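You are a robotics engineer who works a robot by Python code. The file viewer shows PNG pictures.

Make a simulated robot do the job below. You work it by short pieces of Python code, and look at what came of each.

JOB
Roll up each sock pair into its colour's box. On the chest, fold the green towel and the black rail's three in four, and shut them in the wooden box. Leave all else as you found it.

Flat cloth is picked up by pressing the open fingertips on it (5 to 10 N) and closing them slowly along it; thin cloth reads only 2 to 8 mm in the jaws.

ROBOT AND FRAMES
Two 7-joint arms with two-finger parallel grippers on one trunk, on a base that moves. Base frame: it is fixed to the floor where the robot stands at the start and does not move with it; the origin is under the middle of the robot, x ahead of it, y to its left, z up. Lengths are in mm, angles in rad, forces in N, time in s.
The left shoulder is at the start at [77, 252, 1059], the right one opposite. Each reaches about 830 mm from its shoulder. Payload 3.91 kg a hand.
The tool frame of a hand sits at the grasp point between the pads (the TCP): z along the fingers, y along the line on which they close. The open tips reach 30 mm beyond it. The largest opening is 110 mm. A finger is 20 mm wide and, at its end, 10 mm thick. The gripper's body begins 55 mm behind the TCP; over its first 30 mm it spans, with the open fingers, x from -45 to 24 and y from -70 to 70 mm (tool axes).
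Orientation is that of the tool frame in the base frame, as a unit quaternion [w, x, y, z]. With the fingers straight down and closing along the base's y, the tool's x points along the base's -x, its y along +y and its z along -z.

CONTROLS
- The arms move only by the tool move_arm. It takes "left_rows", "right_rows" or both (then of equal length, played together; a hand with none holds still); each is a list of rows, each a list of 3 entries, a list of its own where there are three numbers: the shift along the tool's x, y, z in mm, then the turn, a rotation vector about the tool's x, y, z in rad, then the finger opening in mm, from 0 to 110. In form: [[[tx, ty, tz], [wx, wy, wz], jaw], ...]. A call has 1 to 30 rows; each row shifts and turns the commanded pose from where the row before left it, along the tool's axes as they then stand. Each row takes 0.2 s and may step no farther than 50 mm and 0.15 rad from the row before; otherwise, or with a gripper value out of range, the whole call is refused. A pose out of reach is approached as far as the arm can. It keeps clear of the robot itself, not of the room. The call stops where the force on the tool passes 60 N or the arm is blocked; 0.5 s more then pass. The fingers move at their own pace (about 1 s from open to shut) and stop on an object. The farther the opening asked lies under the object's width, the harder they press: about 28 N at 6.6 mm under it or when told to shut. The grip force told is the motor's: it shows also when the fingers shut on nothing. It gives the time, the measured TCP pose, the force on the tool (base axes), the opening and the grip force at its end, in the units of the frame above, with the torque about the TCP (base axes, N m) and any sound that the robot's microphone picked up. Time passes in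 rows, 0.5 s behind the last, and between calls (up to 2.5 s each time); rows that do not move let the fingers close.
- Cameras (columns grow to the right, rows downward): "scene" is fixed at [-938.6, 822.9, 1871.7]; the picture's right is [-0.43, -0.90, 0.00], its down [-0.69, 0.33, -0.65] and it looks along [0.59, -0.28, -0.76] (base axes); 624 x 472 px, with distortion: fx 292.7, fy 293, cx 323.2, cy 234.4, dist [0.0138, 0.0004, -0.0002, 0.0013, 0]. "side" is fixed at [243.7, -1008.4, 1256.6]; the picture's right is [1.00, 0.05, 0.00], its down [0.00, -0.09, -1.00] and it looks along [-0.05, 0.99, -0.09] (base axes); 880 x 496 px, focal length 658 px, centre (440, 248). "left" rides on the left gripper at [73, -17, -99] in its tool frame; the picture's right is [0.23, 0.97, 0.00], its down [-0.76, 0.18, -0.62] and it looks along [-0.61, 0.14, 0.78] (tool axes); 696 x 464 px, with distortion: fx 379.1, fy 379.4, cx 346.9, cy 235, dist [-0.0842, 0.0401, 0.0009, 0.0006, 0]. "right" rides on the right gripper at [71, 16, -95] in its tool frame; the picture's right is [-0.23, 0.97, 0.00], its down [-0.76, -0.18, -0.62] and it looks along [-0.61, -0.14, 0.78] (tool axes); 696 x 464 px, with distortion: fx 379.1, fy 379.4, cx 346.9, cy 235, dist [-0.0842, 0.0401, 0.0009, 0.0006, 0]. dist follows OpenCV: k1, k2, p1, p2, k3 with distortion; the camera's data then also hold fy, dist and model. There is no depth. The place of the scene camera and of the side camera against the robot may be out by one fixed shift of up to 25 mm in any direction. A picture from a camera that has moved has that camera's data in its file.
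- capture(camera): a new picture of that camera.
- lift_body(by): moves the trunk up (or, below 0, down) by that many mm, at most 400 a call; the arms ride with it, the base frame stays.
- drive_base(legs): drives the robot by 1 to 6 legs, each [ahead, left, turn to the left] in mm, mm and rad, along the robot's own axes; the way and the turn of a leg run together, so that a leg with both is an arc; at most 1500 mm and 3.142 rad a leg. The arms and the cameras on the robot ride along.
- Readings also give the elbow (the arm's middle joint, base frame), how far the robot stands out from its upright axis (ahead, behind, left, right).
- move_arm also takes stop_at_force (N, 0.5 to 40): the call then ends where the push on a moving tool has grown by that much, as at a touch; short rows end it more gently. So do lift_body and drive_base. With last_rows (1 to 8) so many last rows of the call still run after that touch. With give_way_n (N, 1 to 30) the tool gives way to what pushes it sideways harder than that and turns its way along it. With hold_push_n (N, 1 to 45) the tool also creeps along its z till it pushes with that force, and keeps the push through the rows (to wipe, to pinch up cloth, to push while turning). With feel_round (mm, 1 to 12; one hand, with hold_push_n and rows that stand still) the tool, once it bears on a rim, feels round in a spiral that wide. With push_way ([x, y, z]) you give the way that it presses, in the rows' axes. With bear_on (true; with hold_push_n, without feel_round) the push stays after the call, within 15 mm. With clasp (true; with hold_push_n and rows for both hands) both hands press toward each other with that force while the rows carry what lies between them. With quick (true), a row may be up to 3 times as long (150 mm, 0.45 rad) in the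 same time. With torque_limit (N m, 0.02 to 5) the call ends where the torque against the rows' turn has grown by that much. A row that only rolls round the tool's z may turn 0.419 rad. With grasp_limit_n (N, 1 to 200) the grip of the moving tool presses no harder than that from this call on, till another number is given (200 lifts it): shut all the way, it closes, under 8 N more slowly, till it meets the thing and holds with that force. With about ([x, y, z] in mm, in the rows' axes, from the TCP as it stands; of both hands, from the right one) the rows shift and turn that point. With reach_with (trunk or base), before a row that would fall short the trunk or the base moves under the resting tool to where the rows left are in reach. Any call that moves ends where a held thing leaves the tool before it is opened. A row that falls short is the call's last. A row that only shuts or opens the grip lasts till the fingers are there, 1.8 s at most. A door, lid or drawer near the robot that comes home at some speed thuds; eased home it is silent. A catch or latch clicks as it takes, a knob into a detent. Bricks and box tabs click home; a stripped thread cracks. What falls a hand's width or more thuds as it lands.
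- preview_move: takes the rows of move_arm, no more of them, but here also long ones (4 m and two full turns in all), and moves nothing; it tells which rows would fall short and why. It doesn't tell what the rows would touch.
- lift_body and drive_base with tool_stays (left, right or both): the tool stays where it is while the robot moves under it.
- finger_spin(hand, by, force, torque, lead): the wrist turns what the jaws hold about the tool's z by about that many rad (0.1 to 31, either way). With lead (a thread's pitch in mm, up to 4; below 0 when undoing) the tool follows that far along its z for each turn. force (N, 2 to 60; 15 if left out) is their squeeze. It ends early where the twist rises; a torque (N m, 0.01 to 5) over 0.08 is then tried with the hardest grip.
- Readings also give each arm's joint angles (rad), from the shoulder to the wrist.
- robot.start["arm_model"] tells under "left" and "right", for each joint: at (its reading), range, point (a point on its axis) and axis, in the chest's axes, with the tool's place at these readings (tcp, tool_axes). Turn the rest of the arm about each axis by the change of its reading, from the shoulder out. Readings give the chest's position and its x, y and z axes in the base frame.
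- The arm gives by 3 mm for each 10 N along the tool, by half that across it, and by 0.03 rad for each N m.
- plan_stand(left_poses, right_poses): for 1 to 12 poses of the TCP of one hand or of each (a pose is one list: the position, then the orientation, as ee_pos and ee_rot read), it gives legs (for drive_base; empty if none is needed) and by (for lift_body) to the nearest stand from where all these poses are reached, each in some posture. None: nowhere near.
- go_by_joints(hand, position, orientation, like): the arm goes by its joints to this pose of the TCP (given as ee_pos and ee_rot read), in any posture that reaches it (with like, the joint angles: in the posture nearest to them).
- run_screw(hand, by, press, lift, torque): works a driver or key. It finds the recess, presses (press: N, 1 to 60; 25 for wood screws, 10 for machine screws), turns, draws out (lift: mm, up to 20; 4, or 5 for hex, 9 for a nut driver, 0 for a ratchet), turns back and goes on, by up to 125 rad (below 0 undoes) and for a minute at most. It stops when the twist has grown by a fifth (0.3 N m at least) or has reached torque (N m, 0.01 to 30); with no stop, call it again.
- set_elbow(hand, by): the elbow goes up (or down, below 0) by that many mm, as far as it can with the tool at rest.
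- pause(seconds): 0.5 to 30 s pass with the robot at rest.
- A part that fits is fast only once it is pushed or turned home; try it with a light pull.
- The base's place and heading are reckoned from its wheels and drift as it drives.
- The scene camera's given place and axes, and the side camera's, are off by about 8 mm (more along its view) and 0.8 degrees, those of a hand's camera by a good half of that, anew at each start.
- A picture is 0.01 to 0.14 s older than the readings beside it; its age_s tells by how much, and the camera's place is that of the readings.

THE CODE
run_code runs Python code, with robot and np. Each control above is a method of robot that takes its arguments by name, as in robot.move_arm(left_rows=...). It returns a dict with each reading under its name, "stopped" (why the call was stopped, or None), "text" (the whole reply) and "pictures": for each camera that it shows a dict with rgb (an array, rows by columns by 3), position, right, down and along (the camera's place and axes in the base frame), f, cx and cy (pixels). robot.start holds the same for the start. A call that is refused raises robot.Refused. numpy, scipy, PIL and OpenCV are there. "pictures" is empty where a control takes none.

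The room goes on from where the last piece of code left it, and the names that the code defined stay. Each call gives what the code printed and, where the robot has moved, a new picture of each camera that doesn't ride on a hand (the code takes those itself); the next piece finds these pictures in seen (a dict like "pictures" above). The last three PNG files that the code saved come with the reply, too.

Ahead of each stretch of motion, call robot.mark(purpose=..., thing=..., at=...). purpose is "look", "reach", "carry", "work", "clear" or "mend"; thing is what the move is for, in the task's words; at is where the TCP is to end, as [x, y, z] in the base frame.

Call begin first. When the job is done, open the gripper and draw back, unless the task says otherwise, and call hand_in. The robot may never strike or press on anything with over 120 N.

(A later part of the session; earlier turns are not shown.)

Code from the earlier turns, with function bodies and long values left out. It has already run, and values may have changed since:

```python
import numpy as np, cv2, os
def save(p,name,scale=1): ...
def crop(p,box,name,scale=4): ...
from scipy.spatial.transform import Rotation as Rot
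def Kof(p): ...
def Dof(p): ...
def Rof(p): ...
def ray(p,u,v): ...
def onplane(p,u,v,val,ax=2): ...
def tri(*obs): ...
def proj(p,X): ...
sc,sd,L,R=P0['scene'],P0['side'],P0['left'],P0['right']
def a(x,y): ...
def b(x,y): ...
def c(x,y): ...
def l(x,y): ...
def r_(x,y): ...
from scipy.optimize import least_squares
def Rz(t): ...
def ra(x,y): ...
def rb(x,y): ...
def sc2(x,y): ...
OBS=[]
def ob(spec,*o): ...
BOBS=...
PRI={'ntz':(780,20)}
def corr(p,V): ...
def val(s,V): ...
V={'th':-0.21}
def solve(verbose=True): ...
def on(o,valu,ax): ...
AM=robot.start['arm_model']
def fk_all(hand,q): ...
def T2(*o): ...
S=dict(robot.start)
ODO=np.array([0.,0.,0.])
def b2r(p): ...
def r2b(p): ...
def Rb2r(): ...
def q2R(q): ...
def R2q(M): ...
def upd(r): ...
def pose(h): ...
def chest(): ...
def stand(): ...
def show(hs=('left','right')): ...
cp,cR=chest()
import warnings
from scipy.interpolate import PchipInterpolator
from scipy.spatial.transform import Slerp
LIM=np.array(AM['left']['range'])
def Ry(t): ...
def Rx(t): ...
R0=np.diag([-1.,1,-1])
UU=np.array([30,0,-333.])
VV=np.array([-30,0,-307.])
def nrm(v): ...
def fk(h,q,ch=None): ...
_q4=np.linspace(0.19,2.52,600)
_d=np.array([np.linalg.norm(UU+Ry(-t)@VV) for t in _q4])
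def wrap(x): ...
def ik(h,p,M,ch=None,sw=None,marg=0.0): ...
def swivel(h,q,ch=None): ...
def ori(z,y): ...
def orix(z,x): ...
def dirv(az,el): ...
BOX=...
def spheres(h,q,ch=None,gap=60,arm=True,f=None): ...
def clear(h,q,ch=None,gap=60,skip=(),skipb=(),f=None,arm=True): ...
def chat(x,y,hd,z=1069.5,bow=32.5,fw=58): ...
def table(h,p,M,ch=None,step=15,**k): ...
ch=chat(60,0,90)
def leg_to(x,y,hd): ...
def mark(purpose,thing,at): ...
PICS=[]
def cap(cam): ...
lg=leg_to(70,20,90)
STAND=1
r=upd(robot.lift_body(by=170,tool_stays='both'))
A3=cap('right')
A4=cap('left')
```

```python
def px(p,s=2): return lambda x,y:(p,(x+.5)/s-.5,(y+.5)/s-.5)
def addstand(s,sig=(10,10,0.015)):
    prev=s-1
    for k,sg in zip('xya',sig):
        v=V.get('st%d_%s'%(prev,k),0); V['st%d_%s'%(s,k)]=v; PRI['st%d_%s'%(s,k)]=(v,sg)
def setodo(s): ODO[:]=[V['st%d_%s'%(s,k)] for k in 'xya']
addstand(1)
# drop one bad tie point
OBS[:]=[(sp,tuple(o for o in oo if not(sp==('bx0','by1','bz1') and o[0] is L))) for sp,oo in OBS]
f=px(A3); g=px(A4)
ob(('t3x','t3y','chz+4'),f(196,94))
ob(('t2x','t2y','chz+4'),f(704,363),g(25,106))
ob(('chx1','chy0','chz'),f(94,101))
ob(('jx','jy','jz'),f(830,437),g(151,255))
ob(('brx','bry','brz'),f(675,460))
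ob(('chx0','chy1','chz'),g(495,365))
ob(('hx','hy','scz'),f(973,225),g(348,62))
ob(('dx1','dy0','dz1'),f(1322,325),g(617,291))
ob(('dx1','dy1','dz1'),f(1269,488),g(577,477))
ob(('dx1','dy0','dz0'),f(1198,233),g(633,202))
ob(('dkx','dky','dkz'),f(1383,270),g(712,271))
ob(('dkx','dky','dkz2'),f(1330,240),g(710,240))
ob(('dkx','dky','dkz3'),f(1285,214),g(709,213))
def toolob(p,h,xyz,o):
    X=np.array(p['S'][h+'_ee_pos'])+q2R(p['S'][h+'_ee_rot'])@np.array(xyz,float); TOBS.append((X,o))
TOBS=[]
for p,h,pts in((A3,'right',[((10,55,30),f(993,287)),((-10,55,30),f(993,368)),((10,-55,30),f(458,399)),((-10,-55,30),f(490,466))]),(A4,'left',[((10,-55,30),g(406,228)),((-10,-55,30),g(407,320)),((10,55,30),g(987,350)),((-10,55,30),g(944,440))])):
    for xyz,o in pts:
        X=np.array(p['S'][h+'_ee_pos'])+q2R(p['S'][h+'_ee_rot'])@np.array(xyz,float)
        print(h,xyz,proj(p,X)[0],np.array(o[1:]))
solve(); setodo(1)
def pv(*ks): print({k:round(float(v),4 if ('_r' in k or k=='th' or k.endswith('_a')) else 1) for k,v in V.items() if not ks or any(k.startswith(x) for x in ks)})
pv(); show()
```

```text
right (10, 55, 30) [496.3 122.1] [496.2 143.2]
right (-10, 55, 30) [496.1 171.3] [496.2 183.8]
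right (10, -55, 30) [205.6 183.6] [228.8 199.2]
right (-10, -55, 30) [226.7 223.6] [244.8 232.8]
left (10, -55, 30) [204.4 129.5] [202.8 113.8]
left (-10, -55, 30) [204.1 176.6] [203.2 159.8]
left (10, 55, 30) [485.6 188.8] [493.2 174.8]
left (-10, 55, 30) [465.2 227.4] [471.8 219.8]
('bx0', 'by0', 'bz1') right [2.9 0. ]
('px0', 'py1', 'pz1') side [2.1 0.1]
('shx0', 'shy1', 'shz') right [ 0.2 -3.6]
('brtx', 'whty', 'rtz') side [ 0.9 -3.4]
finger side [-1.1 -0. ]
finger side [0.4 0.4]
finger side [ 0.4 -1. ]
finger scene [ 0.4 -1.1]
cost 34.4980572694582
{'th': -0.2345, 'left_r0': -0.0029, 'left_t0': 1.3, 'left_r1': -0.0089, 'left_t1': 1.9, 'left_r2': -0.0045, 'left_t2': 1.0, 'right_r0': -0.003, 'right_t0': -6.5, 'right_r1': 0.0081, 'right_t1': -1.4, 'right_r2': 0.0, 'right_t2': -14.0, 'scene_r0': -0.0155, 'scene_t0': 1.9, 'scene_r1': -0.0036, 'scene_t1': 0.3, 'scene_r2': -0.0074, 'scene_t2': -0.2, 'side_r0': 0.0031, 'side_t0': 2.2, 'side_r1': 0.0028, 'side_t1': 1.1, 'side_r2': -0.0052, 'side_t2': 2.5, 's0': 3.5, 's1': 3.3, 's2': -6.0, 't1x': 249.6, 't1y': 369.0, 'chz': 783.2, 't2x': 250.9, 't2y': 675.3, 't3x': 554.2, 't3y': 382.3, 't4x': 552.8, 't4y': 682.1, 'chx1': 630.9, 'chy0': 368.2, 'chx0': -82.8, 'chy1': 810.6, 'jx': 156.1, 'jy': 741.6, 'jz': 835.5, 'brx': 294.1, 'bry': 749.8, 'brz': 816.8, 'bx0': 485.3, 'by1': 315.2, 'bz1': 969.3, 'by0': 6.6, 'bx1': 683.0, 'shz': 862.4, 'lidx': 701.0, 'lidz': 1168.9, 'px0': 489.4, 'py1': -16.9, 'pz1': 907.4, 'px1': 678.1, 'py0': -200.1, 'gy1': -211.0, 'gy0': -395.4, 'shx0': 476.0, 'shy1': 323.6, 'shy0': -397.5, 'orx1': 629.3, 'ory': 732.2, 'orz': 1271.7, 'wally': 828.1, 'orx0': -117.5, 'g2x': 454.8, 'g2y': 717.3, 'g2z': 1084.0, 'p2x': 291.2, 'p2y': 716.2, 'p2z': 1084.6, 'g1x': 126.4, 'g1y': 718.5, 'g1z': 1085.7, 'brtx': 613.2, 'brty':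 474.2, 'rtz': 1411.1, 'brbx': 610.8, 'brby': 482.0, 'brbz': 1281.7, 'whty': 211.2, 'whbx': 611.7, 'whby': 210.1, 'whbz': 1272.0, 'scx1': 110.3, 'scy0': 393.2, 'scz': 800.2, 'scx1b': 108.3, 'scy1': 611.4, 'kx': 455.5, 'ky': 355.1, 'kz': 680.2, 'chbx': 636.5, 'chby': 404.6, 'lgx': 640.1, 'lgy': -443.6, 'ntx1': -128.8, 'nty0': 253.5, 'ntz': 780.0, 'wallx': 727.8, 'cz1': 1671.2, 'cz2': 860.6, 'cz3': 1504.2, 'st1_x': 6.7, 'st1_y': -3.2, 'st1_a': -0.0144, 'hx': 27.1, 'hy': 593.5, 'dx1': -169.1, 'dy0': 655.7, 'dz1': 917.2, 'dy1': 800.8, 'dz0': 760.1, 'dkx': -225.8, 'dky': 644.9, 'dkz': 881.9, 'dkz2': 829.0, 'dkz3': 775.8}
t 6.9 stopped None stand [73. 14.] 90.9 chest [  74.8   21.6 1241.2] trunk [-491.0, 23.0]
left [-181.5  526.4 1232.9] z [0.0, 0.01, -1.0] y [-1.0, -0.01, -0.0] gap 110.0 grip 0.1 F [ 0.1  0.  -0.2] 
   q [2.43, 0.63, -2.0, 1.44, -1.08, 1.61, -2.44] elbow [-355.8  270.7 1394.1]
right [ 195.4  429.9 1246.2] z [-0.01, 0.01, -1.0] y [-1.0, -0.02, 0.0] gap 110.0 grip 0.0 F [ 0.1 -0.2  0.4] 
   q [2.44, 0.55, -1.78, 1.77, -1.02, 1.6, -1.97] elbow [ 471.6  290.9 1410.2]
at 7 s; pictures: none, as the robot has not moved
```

```python
for p,h,pts in((A3,'right',[((10,55,30),f(993,287)),((-10,55,30),f(993,368)),((10,-55,30),f(458,399)),((-10,-55,30),f(490,466))]),(A4,'left',[((10,-55,30),g(406,228)),((-10,-55,30),g(407,320)),((10,55,30),g(987,350)),((-10,55,30),g(944,440))])):
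    for xyz,o in pts: toolob(p,h,xyz,o)
for h in('left','right'):
    for i in range(3): PRI[h+'_t%d'%i]=(0,8)
def camfix(p,V):
    cam=p['cam']; q=dict(p); Rm=Rof(p)
    dr=np.array([V[cam+'_r%d'%i] for i in range(3)]); dt=np.array([V[cam+'_t%d'%i] for i in range(3)])
    q['position']=np.array(p['position'],float)+Rm.T@dt; q['right'],q['down'],q['along']=Rot.from_rotvec(dr).as_matrix()@Rm
    return q
def solve(verbose=True,only=None):
    for spec,o in OBS:
        if all((not isinstance(s,str)) or s.split('+')[0] in V for s in spec): continue
        oo=[(corr(p,V),u,v) for p,u,v in o]
        if len(o)>1: x=tri(*oo)[0]
        else:
            x=None
            for ax in (2,0,1):
                s=spec[ax]
                if not isinstance(s,str) or s.split('+')[0] in V: x=onplane(*oo[0],val(s,V),ax);break
            if x is None: x=onplane(*oo[0],700,0)
        for s,xx in zip(spec,x):
            if isinstance(s,str) and s.split('+')[0] not in V: V[s.split('+')[0]]=xx
    names=[n for n in V if only is None or any(n.startswith(k) for k in only)]
    def res(x,rep=False):
        W=dict(V); W.update(zip(names,x)); out=[]; cache={}
        def cc(p):
            if id(p) not in cache: cache[id(p)]=corr(p,W)
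            return cache[id(p)]
        for spec,o in OBS:
            X=[val(s,W) for s in spec]
            for p,u,v in o:
                e=proj(cc(p),X)[0]-[u,v]; out+=list(e/(1.8 if p['cam'] in('left','right') else 1.0))
                if rep and np.abs(e).max()>3.5: print(spec,p['cam'],p.get('id'),e)
        for X,(p,u,v) in BOBS:
            e=proj(cc(p),Rz(-W['th'])@X)[0]-[u,v]; out+=list(e/2.0)
        for X,(p,u,v) in TOBS:
            e=proj(camfix(p,W),X)[0]-[u,v]; out+=list(e/2.0)
            if rep and np.abs(e).max()>3.5: print('tip',p['cam'],e)
        for n,(m,s) in PRI.items():
            if n in W: out.append((W[n]-m)/s)
        return np.array(out)
    x0=np.array([V[n] for n in names],float)
    xs=np.array([0.002 if (n=='th' or '_r' in n or n.endswith('_a')) else 1 for n in names])
    s=least_squares(res,x0,x_scale=xs,loss='soft_l1',max_nfev=40)
    V.update(dict(zip(names,s.x)))
    if verbose: res(s.x,True); print('cost',s.cost)
solve(); setodo(1); pv(); show()
sc1=cap('scene'); sd1=cap('side')
crop(sc1,(195,50,295,200),'a.png',8)
```

```text
tip left [-0.9  4. ]
cost 30.37103361305322
{'th': -0.237, 'left_r0': -0.0108, 'left_t0': -3.4, 'left_r1': -0.0126, 'left_t1': 5.8, 'left_r2': -0.0056, 'left_t2': 5.3, 'right_r0': 0.002, 'right_t0': -2.7, 'right_r1': 0.0133, 'right_t1': -4.3, 'right_r2': -0.0007, 'right_t2': -12.7, 'scene_r0': -0.0152, 'scene_t0': 1.2, 'scene_r1': -0.0036, 'scene_t1': -0.2, 'scene_r2': -0.008, 'scene_t2': 0.7, 'side_r0': 0.0044, 'side_t0': 0.7, 'side_r1': 0.0004, 'side_t1': 0.6, 'side_r2': -0.0053, 'side_t2': 2.0, 's0': 2.7, 's1': 2.4, 's2': -5.1, 't1x': 249.8, 't1y': 369.3, 'chz': 782.1, 't2x': 251.1, 't2y': 675.0, 't3x': 554.7, 't3y': 382.1, 't4x': 552.9, 't4y': 681.6, 'chx1': 631.3, 'chy0': 367.7, 'chx0': -81.7, 'chy1':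 808.1, 'jx': 156.4, 'jy': 741.0, 'jz': 834.7, 'brx': 294.8, 'bry': 749.6, 'brz': 816.0, 'bx0': 485.5, 'by1': 315.8, 'bz1': 968.8, 'by0': 8.9, 'bx1': 684.1, 'shz': 864.3, 'lidx': 701.6, 'lidz': 1168.8, 'px0': 489.4, 'py1': -14.3, 'pz1': 906.3, 'px1': 679.7, 'py0': -197.0, 'gy1': -207.8, 'gy0': -393.0, 'shx0': 477.3, 'shy1': 323.1, 'shy0': -393.4, 'orx1': 629.6, 'ory': 731.9, 'orz': 1271.1, 'wally': 828.9, 'orx0': -117.3, 'g2x': 455.1, 'g2y': 717.7, 'g2z': 1083.3, 'p2x': 291.4, 'p2y': 716.2, 'p2z': 1083.8, 'g1x': 126.6, 'g1y': 718.3, 'g1z': 1084.8, 'brtx': 613.4, 'brty': 474.5, 'rtz': 1411.0, 'brbx': 611.1, 'brby': 482.3, 'brbz': 1281.5, 'whty': 211.2, 'whbx': 612.0, 'whby': 210.4, 'whbz': 1272.0, 'scx1': 110.4, 'scy0': 393.0, 'scz': 799.2, 'scx1b': 108.5, 'scy1': 611.0, 'kx': 455.8, 'ky': 354.8, 'kz': 679.4, 'chbx': 641.9, 'chby': 403.1, 'lgx': 645.0, 'lgy': -444.1, 'ntx1': -129.3, 'nty0': 252.6, 'ntz': 780.0, 'wallx': 728.1, 'cz1': 1670.8, 'cz2': 859.5, 'cz3': 1504.0, 'st1_x': 8.7, 'st1_y': -6.1, 'st1_a': -0.0137, 'hx': 28.6, 'hy': 592.9, 'dx1': -166.6, 'dy0': 653.6, 'dz1': 918.0, 'dy1': 797.2, 'dz0': 760.7, 'dkx': -222.9, 'dky': 642.9, 'dkz': 882.2, 'dkz2': 829.3, 'dkz3': 776.0}
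t 6.9 stopped None stand [75. 12.] 91.1 chest [  77.4   19.4 1241.2] trunk [-491.0, 23.0]
left [-180.6  523.4 1232.9] z [0.0, 0.01, -1.0] y [-1.0, -0.01, -0.0] gap 110.0 grip 0.1 F [ 0.1  0.  -0.2] 
   q [2.43, 0.63, -2.0, 1.44, -1.08, 1.61, -2.44] elbow [-354.1  267.1 1394.1]
right [ 196.6  428.1 1246.2] z [-0.01, 0.01, -1.0] y [-1.0, -0.02, 0.0] gap 110.0 grip 0.0 F [ 0.1 -0.2  0.4] 
   q [2.44, 0.55, -1.78, 1.77, -1.02, 1.6, -1.97] elbow [ 473.3  290.  1410.2]
at 7 s; pictures: a.png
```

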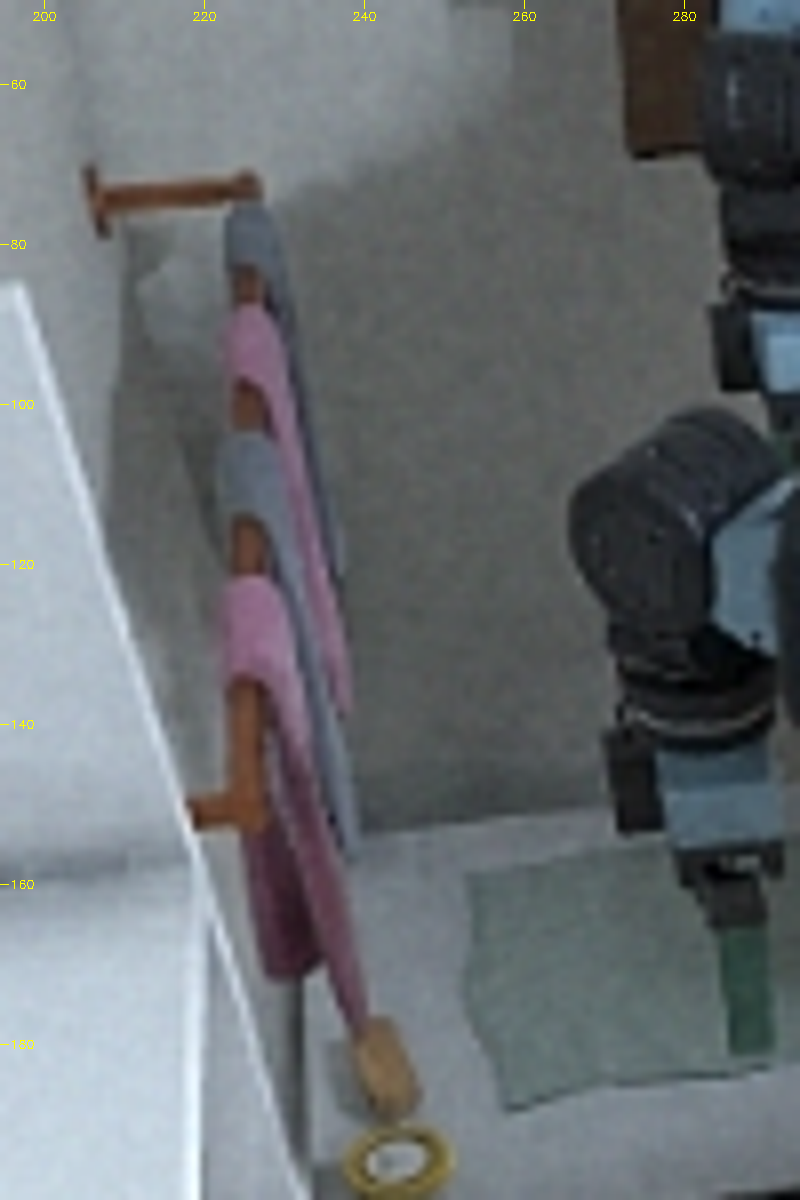

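```python
from scipy.interpolate import CubicSpline
BOX['drawers']=[-345,-160,635,800,750,922]
def rang(A,B): return np.linalg.norm(Rot.from_matrix(A.T@B).as_rotvec())
def dense(wps,ts,N=400,lin=False):
    P=np.array([w[0] for w in wps],float); t=np.linspace(0,ts[-1],N)
    pp=(np.array([np.interp(t,ts,P[:,i]) for i in range(3)]).T if lin or len(wps)==2 else PchipInterpolator(ts,P)(t))
    MM=Slerp(ts,Rot.from_matrix([w[1] for w in wps]))(t).as_matrix()
    return pp,MM,np.interp(t,ts,[w[2] for w in wps])
JAW={'left':110.,'right':110.}
def plan(step=40,rstep=0.13,lin=False,ease=True,**hands):
    """hands: left=[(p,M,jaw),...] same number of waypoints each; None keeps the previous"""
    W={}
    for h,ws in hands.items():
        p,M=pose(h); cur=[(p,M,JAW[h])]
        for w in ws:
            w=list(w)+[None]*(3-len(w)); cur.append(tuple(cur[-1][i] if w[i] is None else (np.array(w[i],float) if i<2 else w[i]) for i in range(3)))
        W[h]=cur
    n=len(next(iter(W.values()))); ts=[0]
    for i in range(1,n): ts.append(ts[-1]+max(max(np.linalg.norm(w[i][0]-w[i-1][0])/step,rang(w[i][1],w[i-1][1])/rstep,abs(w[i][2]-w[i-1][2])/25,0.3) for w in W.values()))
    D={h:dense(w,np.array(ts),lin=lin) for h,w in W.items()}
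    c=np.zeros(399)
    for pp,MM,jj in D.values():
        dr=np.linalg.norm((Rot.from_matrix(MM[:-1]).inv()*Rot.from_matrix(MM[1:])).as_rotvec(),axis=1)
        c=np.maximum(c,np.maximum(np.maximum(np.linalg.norm(np.diff(pp,axis=0),axis=1)/step,dr/rstep),np.abs(np.diff(jj))/25))
    s=np.r_[0,np.cumsum(c+1e-9)]; tot=s[-1]
    if ease and tot>2.0:
        N=int(np.ceil(tot+0.9)); w=np.ones(N); w[0]=0.6; w[-1]=0.5
    else: N=max(1,int(np.ceil(tot))); w=np.ones(N)
    idx=np.interp(np.cumsum(w)/w.sum()*tot,s,np.arange(400)); out={}
    for h,(pp,MM,jj) in D.items():
        sl=Slerp(np.arange(400),Rot.from_matrix(MM))(np.clip(idx,0,399)).as_matrix()
        out[h]=[(np.array([np.interp(i,np.arange(400),pp[:,k]) for k in range(3)]),sl[m],float(np.interp(i,np.arange(400),jj))) for m,i in enumerate(idx)]
    return out
def torows(h,seq,start=None):
    p,M=start or pose(h); rows=[]
    for p2,M2,j in seq:
        rows.append([[float(v) for v in M.T@(p2-p)],[float(v) for v in Rot.from_matrix(M.T@M2).as_rotvec()],float(np.clip(j,0,110))]); p,M=p2,M2
    return rows
def simq(h,seq,q0=None,ch=None,wts=np.ones(7)):
    q=np.array(q0 if q0 is not None else S[h+'_joint angles']); out=[]
    for p,M,j in seq:
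        s0=swivel(h,q,ch); c=ik(h,p,M,ch,sw=s0+np.arange(-24,25,3))
        if not c: out.append(None); continue
        q2=min(c,key=lambda t:np.sum(wts*(t[1]-q)**2))[1]; out.append((q2,np.abs(q2-q).max())); q=q2
    return out
def check(pl,skip=(),skipb=(),verbose=False):
    for h,seq in pl.items():
        qs=simq(h,seq); bad=[i for i,x in enumerate(qs) if x is None]
        cl=[(clear(h,x[0],gap=w[2],skip=skip,skipb=skipb),i) for i,(x,w) in enumerate(zip(qs,seq)) if x is not None]
        ok=[x for x in qs if x is not None]
        print(h,'rows',len(seq),'unreach',bad,'maxjump',round(max(x[1] for x in ok),2),'minclear',min(cl),'q_end',np.round(ok[-1][0],2).tolist(),'sw',round(swivel(h,ok[-1][0])))
        if verbose:
            for i,x in enumerate(qs):
                if x is not None: print('  ',i,np.round(x[0],2).tolist(),round(swivel(h,x[0])),clear(h,x[0],gap=seq[i][2],skip=skip,skipb=skipb))
    k=max(1,int(np.ceil(len(seq)/30)))
    sub=lambda s:(s[::-1][::k][::-1])
    print(robot.preview_move(**{h+'_rows':torows(h,sub(s)) for h,s in pl.items()})['text'])
def run(pl,**kw):
    n=len(next(iter(pl.values()))); k=int(np.ceil(n/30)); m=int(np.ceil(n/k))
    for i in range(0,n,m):
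        r=upd(robot.move_arm(**{h+'_rows':torows(h,s[i:i+m]) for h,s in pl.items()},**kw))
        for h,s in pl.items(): JAW[h]=s[i:i+m][-1][2]
        extra=[l for l in r['text'].split('\n') if not any(l.startswith(x) for x in('time','left_','right_','trunk','robot x','stands','chest'))]
        if extra: print('   >>',extra)
        if r['stopped']: break
    for h,s in pl.items():
        p,M=pose(h); e=np.linalg.norm(p-s[-1][0]); a_=rang(M,s[-1][1])
        if e>3 or a_>0.03: print('   off',h,p-s[-1][0],round(a_,3))
    return r
def tip(T,M): return np.array(T,float)-30*M[:,2]
ML=orix(dirv(82,45),[-1,0,0]); MR=orix(dirv(92,45),[1,0,0])
for h,x,M in(('left',-33,ML),('right',296,MR)):
    for T in([x,705,1092],[x,714,1122]):
        print(h,T); table(h,tip(T,M),M,step=45)
pl=plan(left=[(tip([-40,635,1075],ML),ML,60)],right=[(tip([298,635,1075],MR),MR,60)]); check(pl,verbose=True)
```

```text
left [-33, 705, 1092]
  sw -30 [0.88, -0.35, 0.29, 0.83, 2.58, -0.92, 1.63] E [-72.0, 250.0, 1003.0] (48, 'cam', 'drawers')
  sw -30 [0.88, -0.35, 0.29, 0.83, -0.56, 0.92, -1.52] E [-72.0, 250.0, 1003.0] (48, 'cam', 'drawers')
  sw 15 [0.9, -0.05, -0.44, 0.83, -2.73, -0.9, 1.22] E [-149.0, 263.0, 994.0] (48, 'cam', 'drawers')
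  sw 15 [0.9, -0.05, -0.44, 0.83, 0.41, 0.9, -1.92] E [-149.0, 263.0, 994.0] (48, 'cam', 'drawers')
  sw 60 [1.12, 0.15, -1.18, 0.83, -1.88, -1.14, 0.96] E [-203.0, 300.0, 1036.0] (48, 'cam', 'drawers')
  sw 60 [1.12, 0.15, -1.18, 0.83, 1.26, 1.14, -2.18] E [-203.0, 300.0, 1036.0] (48, 'cam', 'drawers')
  sw 105 [1.42, 0.16, -1.95, 0.83, -1.16, -1.46, 0.98] E [-205.0, 339.0, 1103.0] (48, 'cam', 'drawers')
  sw 105 [1.42, 0.16, -1.95, 0.83, 1.98, 1.46, -2.16] E [-205.0, 339.0, 1103.0] (48, 'cam', 'drawers')
left [-33, 714, 1122]
  sw -30 [0.9, -0.37, 0.29, 0.89, 2.54, -0.85, 1.66] E [-68.0, 255.0, 1010.0] (74, 'cam', 'drawers')
  sw -30 [0.9, -0.37, 0.29, 0.89, -0.6, 0.85, -1.48] E [-68.0, 255.0, 1010.0] (74, 'cam', 'drawers')
  sw 15 [0.93, -0.05, -0.43, 0.89, -2.71, -0.82, 1.19] E [-151.0, 269.0, 1000.0] (74, 'cam', 'drawers')
  sw 15 [0.93, -0.05, -0.43, 0.89, 0.43, 0.82, -1.95] E [-151.0, 269.0, 1000.0] (74, 'cam', 'drawers')
  sw 60 [1.15, 0.17, -1.16, 0.89, -1.84, -1.08, 0.92] E [-211.0, 306.0, 1046.0] (74, 'cam', 'drawers')
  sw 60 [1.15, 0.17, -1.16, 0.89, 1.3, 1.08, -2.22] E [-211.0, 306.0, 1046.0] (74, 'cam', 'drawers')
  sw 105 [1.48, 0.18, -1.94, 0.89, -1.14, -1.43, 0.95] E [-213.0, 345.0, 1121.0] (74, 'cam', 'drawers')
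  sw 105 [1.48, 0.18, -1.94, 0.89, 2.0, 1.43, -2.19] E [-213.0, 345.0, 1121.0] (74, 'cam', 'drawers')
right [296, 705, 1092]
  sw -30 [0.83, -0.26, 0.44, 1.01, 2.48, -0.88, 1.85] E [253.0, 248.0, 983.0] (96, 'finger', 'wallY')
  sw -30 [0.83, -0.26, 0.44, 1.01, -0.66, 0.88, -1.29] E [253.0, 248.0, 983.0] (96, 'finger', 'wallY')
  sw 15 [0.8, 0.1, -0.26, 1.01, -2.77, -0.82, 1.34] E [351.0, 247.0, 972.0] (72, 'upper', 'wbF')
  sw 15 [0.8, 0.1, -0.26, 1.01, 0.37, 0.82, -1.8] E [351.0, 247.0, 972.0] (72, 'upper', 'wbF')
  sw 60 [1.02, 0.39, -1.02, 1.01, -1.89, -1.1, 1.01] E [428.0, 282.0, 1024.0] (18, 'upper', 'wbF')
  sw 60 [1.02, 0.39, -1.02, 1.01, 1.25, 1.1, -2.13] E [428.0, 282.0, 1024.0] (18, 'upper', 'wbF')
  sw 105 [1.41, 0.44, -1.88, 1.01, -1.21, -1.49, 1.02] E [438.0, 333.0, 1108.0] (86, 'upper', 'wbF')
  sw 105 [1.41, 0.44, -1.88, 1.01, 1.93, 1.49, -2.12] E [438.0, 333.0, 1108.0] (86, 'upper', 'wbF')
right [296, 714, 1122]
  sw -30 [0.86, -0.27, 0.44, 1.06, 2.44, -0.81, 1.89] E [249.0, 255.0, 990.0] (87, 'finger', 'wallY')
  sw -30 [0.86, -0.27, 0.44, 1.06, -0.7, 0.81, -1.25] E [249.0, 255.0, 990.0] (87, 'finger', 'wallY')
  sw 15 [0.83, 0.11, -0.26, 1.06, -2.75, -0.74, 1.32] E [353.0, 255.0, 978.0] (70, 'upper', 'wbF')
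  sw 15 [0.83, 0.11, -0.26, 1.06, 0.39, 0.74, -1.83] E [353.0, 255.0, 978.0] (70, 'upper', 'wbF')
  sw 60 [1.06, 0.41, -1.01, 1.06, -1.85, -1.05, 0.97] E [434.0, 288.0, 1035.0] (22, 'upper', 'wbF')
  sw 60 [1.06, 0.41, -1.01, 1.06, 1.29, 1.05, -2.17] E [434.0, 288.0, 1035.0] (22, 'upper', 'wbF')
  sw 105 [1.47, 0.46, -1.88, 1.06, -1.18, -1.45, 0.99] E [445.0, 337.0, 1126.0] (87, 'finger', 'wallY')
  sw 105 [1.47, 0.46, -1.88, 1.06, 1.96, 1.45, -2.15] E [445.0, 337.0, 1126.0] (87, 'finger', 'wallY')
left rows 22 unreach [] maxjump 3.71 minclear ((61, 'wrist', 'scale'), 21) q_end [1.67, 0.1, -2.56, 1.22, -0.66, -1.91, 1.0] sw 140
   0 [2.42, 0.63, -1.98, 1.48, -1.15, 1.59, -2.42] 110 (158, 'body', 'orail')
   1 [2.45, 0.61, -2.02, 1.56, -1.25, 1.53, -2.39] 113 (160, 'body', 'orail')
   2 [2.47, 0.59, -2.06, 1.63, -1.35, 1.47, -2.34] 116 (162, 'body', 'orail')
   3 [2.48, 0.56, -2.1, 1.7, -1.46, 1.43, -2.28] 119 (164, 'body', 'orail')
   4 [2.49, 0.52, -2.14, 1.76, -1.58, 1.39, -2.22] 122 (166, 'body', 'orail')
   5 [2.49, 0.48, -2.17, 1.82, -1.7, 1.38, -2.14] 125 (168, 'body', 'orail')
   6 [2.49, 0.44, -2.22, 1.86, -1.83, 1.37, -2.06] 128 (169, 'body', 'orail')
   7 [2.47, 0.39, -2.26, 1.9, -1.95, 1.39, -1.98] 131 (168, 'finger', 'orail')
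   8 [2.46, 0.33, -2.3, 1.93, -2.08, 1.42, -1.91] 134 (163, 'finger', 'orail')
   9 [2.43, 0.28, -2.35, 1.94, -2.2, 1.46, -1.84] 137 (159, 'finger', 'orail')
   10 [2.4, 0.22, -2.4, 1.95, -2.31, 1.51, -1.77] 140 (156, 'finger', 'orail')
   11 [2.36, 0.16, -2.46, 1.94, -2.42, 1.57, -1.72] 143 (155, 'finger', 'orail')
   12 [2.31, 0.1, -2.51, 1.91, -2.52, 1.64, -1.69] 146 (156, 'finger', 'orail')
   13 [2.24, 0.07, -2.54, 1.88, -2.64, 1.73, -1.7] 146 (158, 'finger', 'orail')
   14 [2.17, 0.06, -2.56, 1.83, -2.77, 1.81, -1.73] 146 (160, 'finger', 'orail')
   15 [1.89, 0.28, -2.27, 1.77, -0.13, -1.9, 1.01] 122 (161, 'finger', 'drawers')
   16 [1.85, 0.25, -2.33, 1.69, -0.24, -1.91, 1.01] 125 (147, 'cam', 'drawers')
   17 [1.82, 0.22, -2.38, 1.61, -0.35, -1.91, 1.0] 128 (129, 'cam', 'drawers')
   18 [1.78, 0.19, -2.43, 1.51, -0.45, -1.91, 0.99] 131 (112, 'cam', 'drawers')
   19 [1.73, 0.16, -2.48, 1.4, -0.55, -1.91, 0.99] 134 (92, 'wrist', 'scale')
   20 [1.69, 0.13, -2.52, 1.28, -0.64, -1.9, 0.99] 137 (71, 'wrist', 'scale')
   21 [1.67, 0.1, -2.56, 1.22, -0.66, -1.91, 1.0] 140 (61, 'wrist', 'scale')
right rows 22 unreach [] maxjump 3.92 minclear ((77, 'upper', 'btow'), 0) q_end [1.68, 0.37, -2.53, 1.34, -0.76, -1.94, 1.06] sw 138
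   0 [2.42, 0.54, -1.77, 1.79, -1.1, 1.62, -1.96] 108 (77, 'upper', 'btow')
   1 [2.45, 0.52, -1.81, 1.83, -1.19, 1.61, -1.97] 111 (83, 'upper', 'btow')
   2 [2.46, 0.5, -1.86, 1.87, -1.29, 1.59, -1.97] 114 (90, 'upper', 'btow')
   3 [2.48, 0.48, -1.91, 1.91, -1.39, 1.58, -1.96] 117 (97, 'upper', 'btow')
   4 [2.49, 0.45, -1.96, 1.95, -1.49, 1.57, -1.94] 120 (105, 'upper', 'btow')
   5 [2.5, 0.42, -2.02, 1.99, -1.61, 1.56, -1.91] 123 (114, 'upper', 'btow')
   6 [2.5, 0.39, -2.08, 2.03, -1.72, 1.56, -1.88] 126 (124, 'upper', 'btow')
   7 [2.5, 0.35, -2.14, 2.06, -1.84, 1.57, -1.83] 129 (134, 'upper', 'btow')
   8 [2.49, 0.31, -2.21, 2.08, -1.96, 1.58, -1.79] 132 (146, 'upper', 'btow')
   9 [2.47, 0.27, -2.28, 2.1, -2.08, 1.61, -1.74] 135 (158, 'upper', 'btow')
   10 [2.44, 0.23, -2.35, 2.11, -2.21, 1.65, -1.7] 138 (171, 'upper', 'btow')
   11 [2.41, 0.18, -2.43, 2.1, -2.33, 1.7, -1.66] 141 (183, 'upper', 'btow')
   12 [2.36, 0.14, -2.5, 2.08, -2.44, 1.76, -1.62] 144 (186, 'finger', 'orail')
   13 [2.29, 0.15, -2.54, 2.05, -2.59, 1.84, -1.64] 144 (184, 'finger', 'orail')
   14 [2.19, 0.19, -2.55, 2.0, -2.79, 1.93, -1.73] 141 (178, 'upper', 'btow')
   15 [1.88, 0.46, -2.24, 1.94, -0.19, -1.99, 0.97] 117 (100, 'upper', 'btow')
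   16 [1.88, 0.43, -2.35, 1.86, -0.28, -1.99, 1.01] 123 (108, 'upper', 'btow')
   17 [1.86, 0.39, -2.44, 1.77, -0.36, -1.99, 1.05] 129 (118, 'upper', 'btow')
   18 [1.84, 0.35, -2.53, 1.67, -0.43, -2.0, 1.08] 135 (129, 'upper', 'btow')
   19 [1.79, 0.35, -2.56, 1.55, -0.54, -1.99, 1.08] 138 (114, 'wrist', 'chest')
   20 [1.72, 0.36, -2.54, 1.41, -0.69, -1.96, 1.06] 138 (92, 'wrist', 'chest')
   21 [1.68, 0.37, -2.53, 1.34, -0.76, -1.94, 1.06] 138 (81, 'wrist', 'chest')
left hand would fall short: row 16, 17, 18, 19, 20, 21, 22 (row 16: joint 3, 5 at its end (1 is at the shoulder); short by 5.0 mm and 0.052 rad; another posture of the arm reaches the last pose; with reach_with the robot looks for a place from which the rows are in reach)
right hand would fall short: row 16, 17, 18, 19, 20, 21, 22 (row 16: joint 3, 5 at its end (1 is at the shoulder); short by 8.0 mm and 0.07 rad; another posture of the arm reaches the last pose; with reach_with the robot looks for a place from which the rows are in reach)
at 7 s; pictures: scene, side
```

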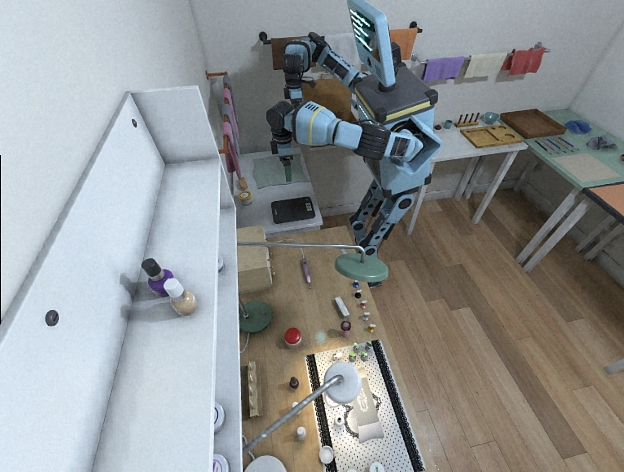

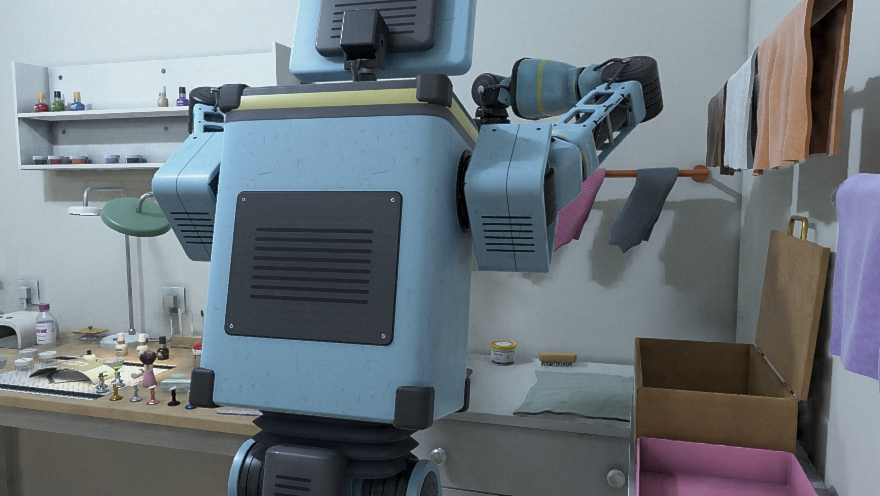

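```python
def jac(h,q,ch):
    cp,cR=ch; s=1 if h=='left' else -1
    Sh=np.array([20,252.*s,0]); A1=Ry(-q[0]); A2=A1@Rx(s*q[1]); A=A2@Rz(s*q[2]); E=Sh+A@UU; B=A@Ry(-q[3]); W=E+B@VV
    B5=B@Rz(s*q[4]); B6=B5@Ry(-q[5]); M=B6@Rz(s*q[6])@R0; p=W+190*M[:,2]
    ax=np.array([[0,-1,0],s*A1[:,0],s*A2[:,2],-A[:,1],s*B[:,2],-B5[:,1],s*B6[:,2]]); o=np.array([Sh,Sh,Sh,E,W,W,W])
    J=np.vstack([(cR@np.cross(ax,p-o).T)/1000,0.3*cR@ax.T]); return cp+cR@p,cR@M,J
def simq(h,seq,q0=None,ch=None):
    ch=ch or chest(); q=np.array(q0 if q0 is not None else S[h+'_joint angles'],float); out=[]
    for p,M,j in seq:
        q0=q.copy()
        for it in range(40):
            pp,MM,J=jac(h,q,ch); e=np.r_[(p-pp)/1000,0.3*Rot.from_matrix(M@MM.T).as_rotvec()]
            if np.linalg.norm(e)<3e-4: break
            e=e*min(1,0.012/np.linalg.norm(e)); free=np.ones(7)
            for _ in range(3):
                Jf=J*free; dq=Jf.T@np.linalg.solve(Jf@Jf.T+3e-4*np.eye(6),e)
                b=((q+dq>LIM[:,1])&(dq>0))|((q+dq<LIM[:,0])&(dq<0))
                if not (b&(free>0)).any(): break
                free[b]=0
            q=np.clip(q+dq,LIM[:,0],LIM[:,1])
        pp,MM,J=jac(h,q,ch); out.append((q.copy(),np.abs(q-q0).max(),np.linalg.norm(pp-p),rang(MM,M)))
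    return out
def simrep(h,seq,q0=None,ch=None,skip=(),skipb=(),verbose=False):
    qs=simq(h,seq,q0,ch); bad=[i for i,x in enumerate(qs) if x[2]>3 or x[3]>0.03]
    cl=[(clear(h,x[0],ch,gap=w[2],skip=skip,skipb=skipb),i) for i,(x,w) in enumerate(zip(qs,seq))]
    mg=min(np.min(np.minimum(x[0]-LIM[:,0],LIM[:,1]-x[0])) for x in qs)
    print(h,'rows',len(seq),'short',bad,'maxjump',round(max(x[1] for x in qs),2),'jmargin',round(mg,2),'minclear',min(cl),'q_end',np.round(qs[-1][0],2).tolist(),'sw',round(swivel(h,qs[-1][0],ch)))
    if verbose:
        for i,x in enumerate(qs): print('  ',i,np.round(x[0],2).tolist(),round(swivel(h,x[0],ch)),cl[i][0])
    return qs[-1][0]
def check(pl,preview=True,**k):
    for h,seq in pl.items(): simrep(h,seq,**k)
    if preview:
        kk=max(1,int(np.ceil(len(seq)/30))); sub=lambda s:(s[::-1][::kk][::-1])
        try: print(robot.preview_move(**{h+'_rows':torows(h,sub(s)) for h,s in pl.items()})['text'])
        except robot.Refused as e: print('refused',e)
_pose=pose
def whatif(h,q,wps,ch=None,jaw=60,**k):
    """simulate waypoints from a hypothetical posture"""
    global pose
    f=fk(h,q,ch); old=JAW[h]; JAW[h]=jaw
    pose=lambda hh:(f['p'],f['M'])
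    try: pl=plan(**{h:wps})
    finally: pose=_pose; JAW[h]=old
    return simrep(h,pl[h],q,ch,**k)
def jpath(h,q1,q0=None,ch=None,**k):
    q0=np.array(S[h+'_joint angles'] if q0 is None else q0); ps=[];cl=[]
    for t in np.linspace(0,1,21):
        q=q0+(q1-q0)*t; ps.append(fk(h,q,ch)['p']); cl.append((clear(h,q,ch,**k),round(t,2)))
    ps=np.array(ps); print('  jpath',h,'min',min(cl),'box',ps.min(0),ps.max(0),'len',np.linalg.norm(np.diff(ps,axis=0),axis=1).sum().round())
def H(az,el,cam):  # fingers toward az/el, jaws closing in the vertical plane, camera to the right (+1) or left (-1)
    return orix(dirv(az,el),cam*dirv(az-90,0))
for h,x,az in(('left',-33,82),('right',296,92)):
  for cam in(1,-1):
    M=H(az,45,cam)
    for sw,q in ik(h,tip([x,640,1075],M),M,sw=[45,90]):
        print('==',h,cam,sw,np.round(q,2).tolist()); jpath(h,q)
        w=[(tip([x,705,1092],M),M),(tip([x,714,1122],M),M)]
        q=whatif(h,q,w)
        M2=H(az-5,5,cam);M3=H(70,-5,cam);M4=H(70,-60,cam)
        q=whatif(h,q,[(tip([x,600,1180],M),H(az,30,cam)),(tip([x+50,520,1300],M2),M2),(tip([290,700,1170],M3),M3),(tip([150,375,795],M4),M4)],skip=('finger',))
```

```text
== left 1 45 [0.86, 0.23, -0.94, 1.18, -2.07, -1.03, -2.22]
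  jpath left min ((61, 'wrist', 'scale'), np.float64(1.0)) box [-180.6  523.3 1053.8] [  71.1  689.1 1233.3] len 473.0
left rows 4 short [] maxjump 0.18 jmargin 0.52 minclear ((62, 'wrist', 'scale'), 0) q_end [1.07, 0.13, -0.94, 0.89, -2.07, -0.99, -2.08] sw 47
left rows 31 short [] maxjump 0.56 jmargin 0.0 minclear ((82, 'body', 'scale'), 28) q_end [1.69, -0.15, -2.3, 1.78, 0.66, -1.07, -2.67] sw 115
== left 1 45 [0.86, 0.23, -0.94, 1.18, 1.07, 1.03, 0.93]
  jpath left min ((61, 'wrist', 'scale'), np.float64(1.0)) box [-180.6  457.5 1053.8] [  77.6  619.  1233.3] len 568.0
left rows 4 short [] maxjump 0.18 jmargin 0.52 minclear ((62, 'wrist', 'scale'), 0) q_end [1.07, 0.13, -0.94, 0.89, 1.07, 0.99, 1.06] sw 47
left rows 31 short [7, 18, 19, 20, 21, 22, 23] maxjump 0.68 jmargin 0.0 minclear ((82, 'body', 'scale'), 28) q_end [0.29, -0.12, -0.87, 1.78, 2.86, 1.45, -1.1] sw -2
== left 1 90 [1.28, 0.33, -1.74, 1.18, -1.39, -1.47, -2.29]
  jpath left min ((61, 'wrist', 'scale'), np.float64(1.0)) box [-180.6  523.3 1053.8] [  24.8  704.2 1233.3] len 422.0
left rows 4 short [] maxjump 0.18 jmargin 0.56 minclear ((62, 'wrist', 'scale'), 0) q_end [1.38, 0.21, -1.7, 0.89, -1.35, -1.32, -2.13] sw 91
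left rows 31 short [] maxjump 0.31 jmargin 0.0 minclear ((82, 'body', 'scale'), 28) q_end [1.69, -0.15, -2.3, 1.78, 0.66, -1.07, -2.67] sw 115
== left 1 90 [1.28, 0.33, -1.74, 1.18, 1.75, 1.47, 0.85]
  jpath left min ((61, 'wrist', 'scale'), np.float64(1.0)) box [-180.6  441.7 1053.8] [  30.5  619.  1233.3] len 514.0
left rows 4 short [] maxjump 0.18 jmargin 0.56 minclear ((62, 'wrist', 'scale'), 0) q_end [1.38, 0.21, -1.7, 0.89, 1.79, 1.32, 1.01] sw 91
left rows 31 short [7, 18, 19, 20, 21, 22, 23] maxjump 1.41 jmargin 0.0 minclear ((82, 'body', 'scale'), 28) q_end [0.29, -0.12, -0.87, 1.78, 2.86, 1.45, -1.1] sw -2
== left -1 45 [0.86, 0.23, -0.94, 1.18, -2.07, -1.03, 0.93]
  jpath left min ((45, 'body', 'orail'), np.float64(0.3)) box [-180.6  523.3 1053.8] [  71.1  689.1 1233.3] len 473.0
left rows 4 short [] maxjump 0.18 jmargin 0.52 minclear ((40, 'cam', 'drawers'), 1) q_end [1.07, 0.13, -0.94, 0.89, -2.07, -0.99, 1.06] sw 47
left rows 31 short [] maxjump 0.5 jmargin 0.0 minclear ((82, 'cam', 'drawers'), 0) q_end [0.61, 0.07, -1.2, 1.78, -0.01, -1.51, -0.7] sw 26
== left -1 45 [0.86, 0.23, -0.94, 1.18, 1.07, 1.03, -2.22]
  jpath left min ((61, 'wrist', 'scale'), np.float64(1.0)) box [-180.6  457.5 1053.8] [  77.6  619.  1233.3] len 568.0
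left rows 4 short [] maxjump 0.18 jmargin 0.52 minclear ((40, 'cam', 'drawers'), 1) q_end [1.07, 0.13, -0.94, 0.89, 1.07, 0.99, -2.08] sw 47
left rows 31 short [7, 8, 9, 10, 11, 12, 13, 14, 15, 16, 17, 18, 19, 20, 21, 22, 23, 24, 25, 26, 27, 28, 29, 30] maxjump 0.56 jmargin 0.0 minclear ((36, 'body', 'chest'), 26) q_end [0.92, 0.22, -1.85, 1.8, 2.86, 1.33, -3.0] sw 59
== left -1 90 [1.28, 0.33, -1.74, 1.18, -1.39, -1.47, 0.85]
  jpath left min ((46, 'body', 'orail'), np.float64(0.3)) box [-180.6  523.3 1053.8] [  24.8  704.2 1233.3] len 422.0
left rows 4 short [] maxjump 0.18 jmargin 0.56 minclear ((40, 'cam', 'drawers'), 1) q_end [1.38, 0.21, -1.7, 0.89, -1.35, -1.32, 1.01] sw 91
left rows 31 short [] maxjump 0.31 jmargin 0.1 minclear ((82, 'cam', 'drawers'), 0) q_end [1.18, 0.12, -1.78, 1.78, 0.38, -1.39, -0.09] sw 71
== left -1 90 [1.28, 0.33, -1.74, 1.18, 1.75, 1.47, -2.29]
  jpath left min ((61, 'wrist', 'scale'), np.float64(1.0)) box [-180.6  441.7 1053.8] [  30.5  619.  1233.3] len 514.0
left rows 4 short [] maxjump 0.18 jmargin 0.56 minclear ((40, 'cam', 'drawers'), 1) q_end [1.38, 0.21, -1.7, 0.89, 1.79, 1.32, -2.13] sw 91
left rows 31 short [7, 8, 9, 10, 11, 12, 13, 14, 15, 16, 17, 18, 19, 20, 21, 22, 23, 24, 25, 26, 27, 28, 29, 30] maxjump 0.31 jmargin 0.0 minclear ((36, 'body', 'chest'), 26) q_end [0.92, 0.22, -1.85, 1.8, 2.86, 1.33, -3.0] sw 59
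== right 1 45 [0.72, 0.41, -0.72, 1.31, -2.11, -0.98, 0.97]
  jpath right min ((-17, 'upper', 'wbF'), np.float64(1.0)) box [  34.   428.2 1053.8] [ 296.8  673.5 1246.5] len 606.0
right rows 4 short [] maxjump 0.15 jmargin 0.72 minclear ((-7, 'upper', 'wbF'), 0) q_end [0.95, 0.33, -0.74, 1.06, -2.12, -0.92, 1.06] sw 45
right rows 28 short [] maxjump 0.54 jmargin 0.02 minclear ((-60, 'upper', 'wbF'), 4) q_end [0.33, 0.15, -0.88, 1.98, -0.33, -1.75, -0.4] sw 13
== right 1 45 [0.72, 0.41, -0.72, 1.31, 1.03, 0.98, -2.18]
  jpath right min ((-17, 'upper', 'wbF'), np.float64(1.0)) box [  75.1  365.4 1053.8] [ 296.8  618.8 1289.5] len 620.0
right rows 4 short [] maxjump 0.15 jmargin 0.72 minclear ((-7, 'upper', 'wbF'), 0) q_end [0.95, 0.33, -0.74, 1.06, 1.02, 0.92, -2.08] sw 45
right rows 28 short [7, 8, 9, 10, 11, 12, 13, 14, 15, 16, 17, 18, 19, 20, 21, 22, 23, 24, 25, 26, 27] maxjump 0.55 jmargin 0.0 minclear ((-47, 'upper', 'btow'), 7) q_end [0.54, 0.32, -1.32, 1.96, 2.82, 1.77, -3.0] sw 32
== right 1 90 [1.19, 0.59, -1.6, 1.31, -1.45, -1.46, 0.86]
  jpath right min ((25, 'fore', 'wbF'), np.float64(1.0)) box [  72.8  428.2 1053.8] [ 296.8  679.2 1246.5] len 542.0
right rows 4 short [] maxjump 0.15 jmargin 0.57 minclear ((33, 'fore', 'wbL'), 0) q_end [1.32, 0.48, -1.57, 1.06, -1.41, -1.31, 0.98] sw 89
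right rows 28 short [] maxjump 0.31 jmargin 0.02 minclear ((-27, 'upper', 'btow'), 8) q_end [0.94, 0.38, -1.54, 1.98, 0.23, -1.79, 0.3] sw 58
== right 1 90 [1.19, 0.59, -1.6, 1.31, 1.69, 1.46, -2.28]
  jpath right min ((25, 'fore', 'wbF'), np.float64(1.0)) box [ 127.   356.4 1053.8] [ 296.8  618.8 1266.2] len 544.0
right rows 4 short [] maxjump 0.15 jmargin 0.57 minclear ((33, 'fore', 'wbL'), 0) q_end [1.32, 0.48, -1.57, 1.06, 1.73, 1.31, -2.16] sw 89
right rows 28 short [7, 8, 9, 10, 11, 12, 13, 14, 15, 16, 17, 18, 19, 20, 21, 22, 23, 24, 25, 26, 27] maxjump 0.32 jmargin 0.01 minclear ((-48, 'upper', 'btow'), 7) q_end [0.55, 0.32, -1.33, 1.96, 2.82, 1.77, -2.99] sw 32
== right -1 45 [0.72, 0.41, -0.72, 1.31, -2.11, -0.98, -2.18]
  jpath right min ((-17, 'upper', 'wbF'), np.float64(1.0)) box [  34.   428.2 1053.8] [ 296.8  673.5 1246.5] len 606.0
right rows 4 short [] maxjump 0.15 jmargin 0.72 minclear ((-7, 'upper', 'wbF'), 0) q_end [0.95, 0.33, -0.74, 1.06, -2.12, -0.92, -2.08] sw 45
right rows 28 short [] maxjump 0.55 jmargin 0.0 minclear ((-62, 'upper', 'btow'), 7) q_end [1.36, 0.3, -1.98, 1.98, 0.54, -1.62, -2.44] sw 87
== right -1 45 [0.72, 0.41, -0.72, 1.31, 1.03, 0.98, 0.97]
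  jpath right min ((-17, 'upper', 'wbF'), np.float64(1.0)) box [  75.1  365.4 1053.8] [ 296.8  618.8 1289.5] len 620.0
right rows 4 short [] maxjump 0.15 jmargin 0.72 minclear ((-7, 'upper', 'wbF'), 0) q_end [0.95, 0.33, -0.74, 1.06, 1.02, 0.92, 1.06] sw 45
right rows 28 short [7, 8] maxjump 1.32 jmargin 0.0 minclear ((-60, 'upper', 'wbF'), 4) q_end [-0.07, -0.38, -0.42, 1.98, 2.38, 1.37, -1.0] sw -35
== right -1 90 [1.19, 0.59, -1.6, 1.31, -1.45, -1.46, -2.28]
  jpath right min ((25, 'fore', 'wbF'), np.float64(1.0)) box [  72.8  428.2 1053.8] [ 296.8  679.2 1246.5] len 542.0
right rows 4 short [] maxjump 0.15 jmargin 0.57 minclear ((33, 'fore', 'wbL'), 0) q_end [1.32, 0.48, -1.57, 1.06, -1.41, -1.31, -2.16] sw 89
right rows 28 short [] maxjump 0.39 jmargin 0.0 minclear ((-62, 'upper', 'btow'), 7) q_end [1.36, 0.3, -1.98, 1.98, 0.54, -1.62, -2.44] sw 87
== right -1 90 [1.19, 0.59, -1.6, 1.31, 1.69, 1.46, 0.86]
  jpath right min ((25, 'fore', 'wbF'), np.float64(1.0)) box [ 127.   356.4 1053.8] [ 296.8  618.8 1266.2] len 544.0
right rows 4 short [] maxjump 0.15 jmargin 0.57 minclear ((33, 'fore', 'wbL'), 0) q_end [1.32, 0.48, -1.57, 1.06, 1.73, 1.31, 0.98] sw 89
right rows 28 short [7, 8] maxjump 1.51 jmargin 0.0 minclear ((1, 'upper', 'btow'), 6) q_end [-0.07, -0.38, -0.42, 1.98, 2.38, 1.37, -1.0] sw -35
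at 7 s; pictures: none, as the robot has not moved
```

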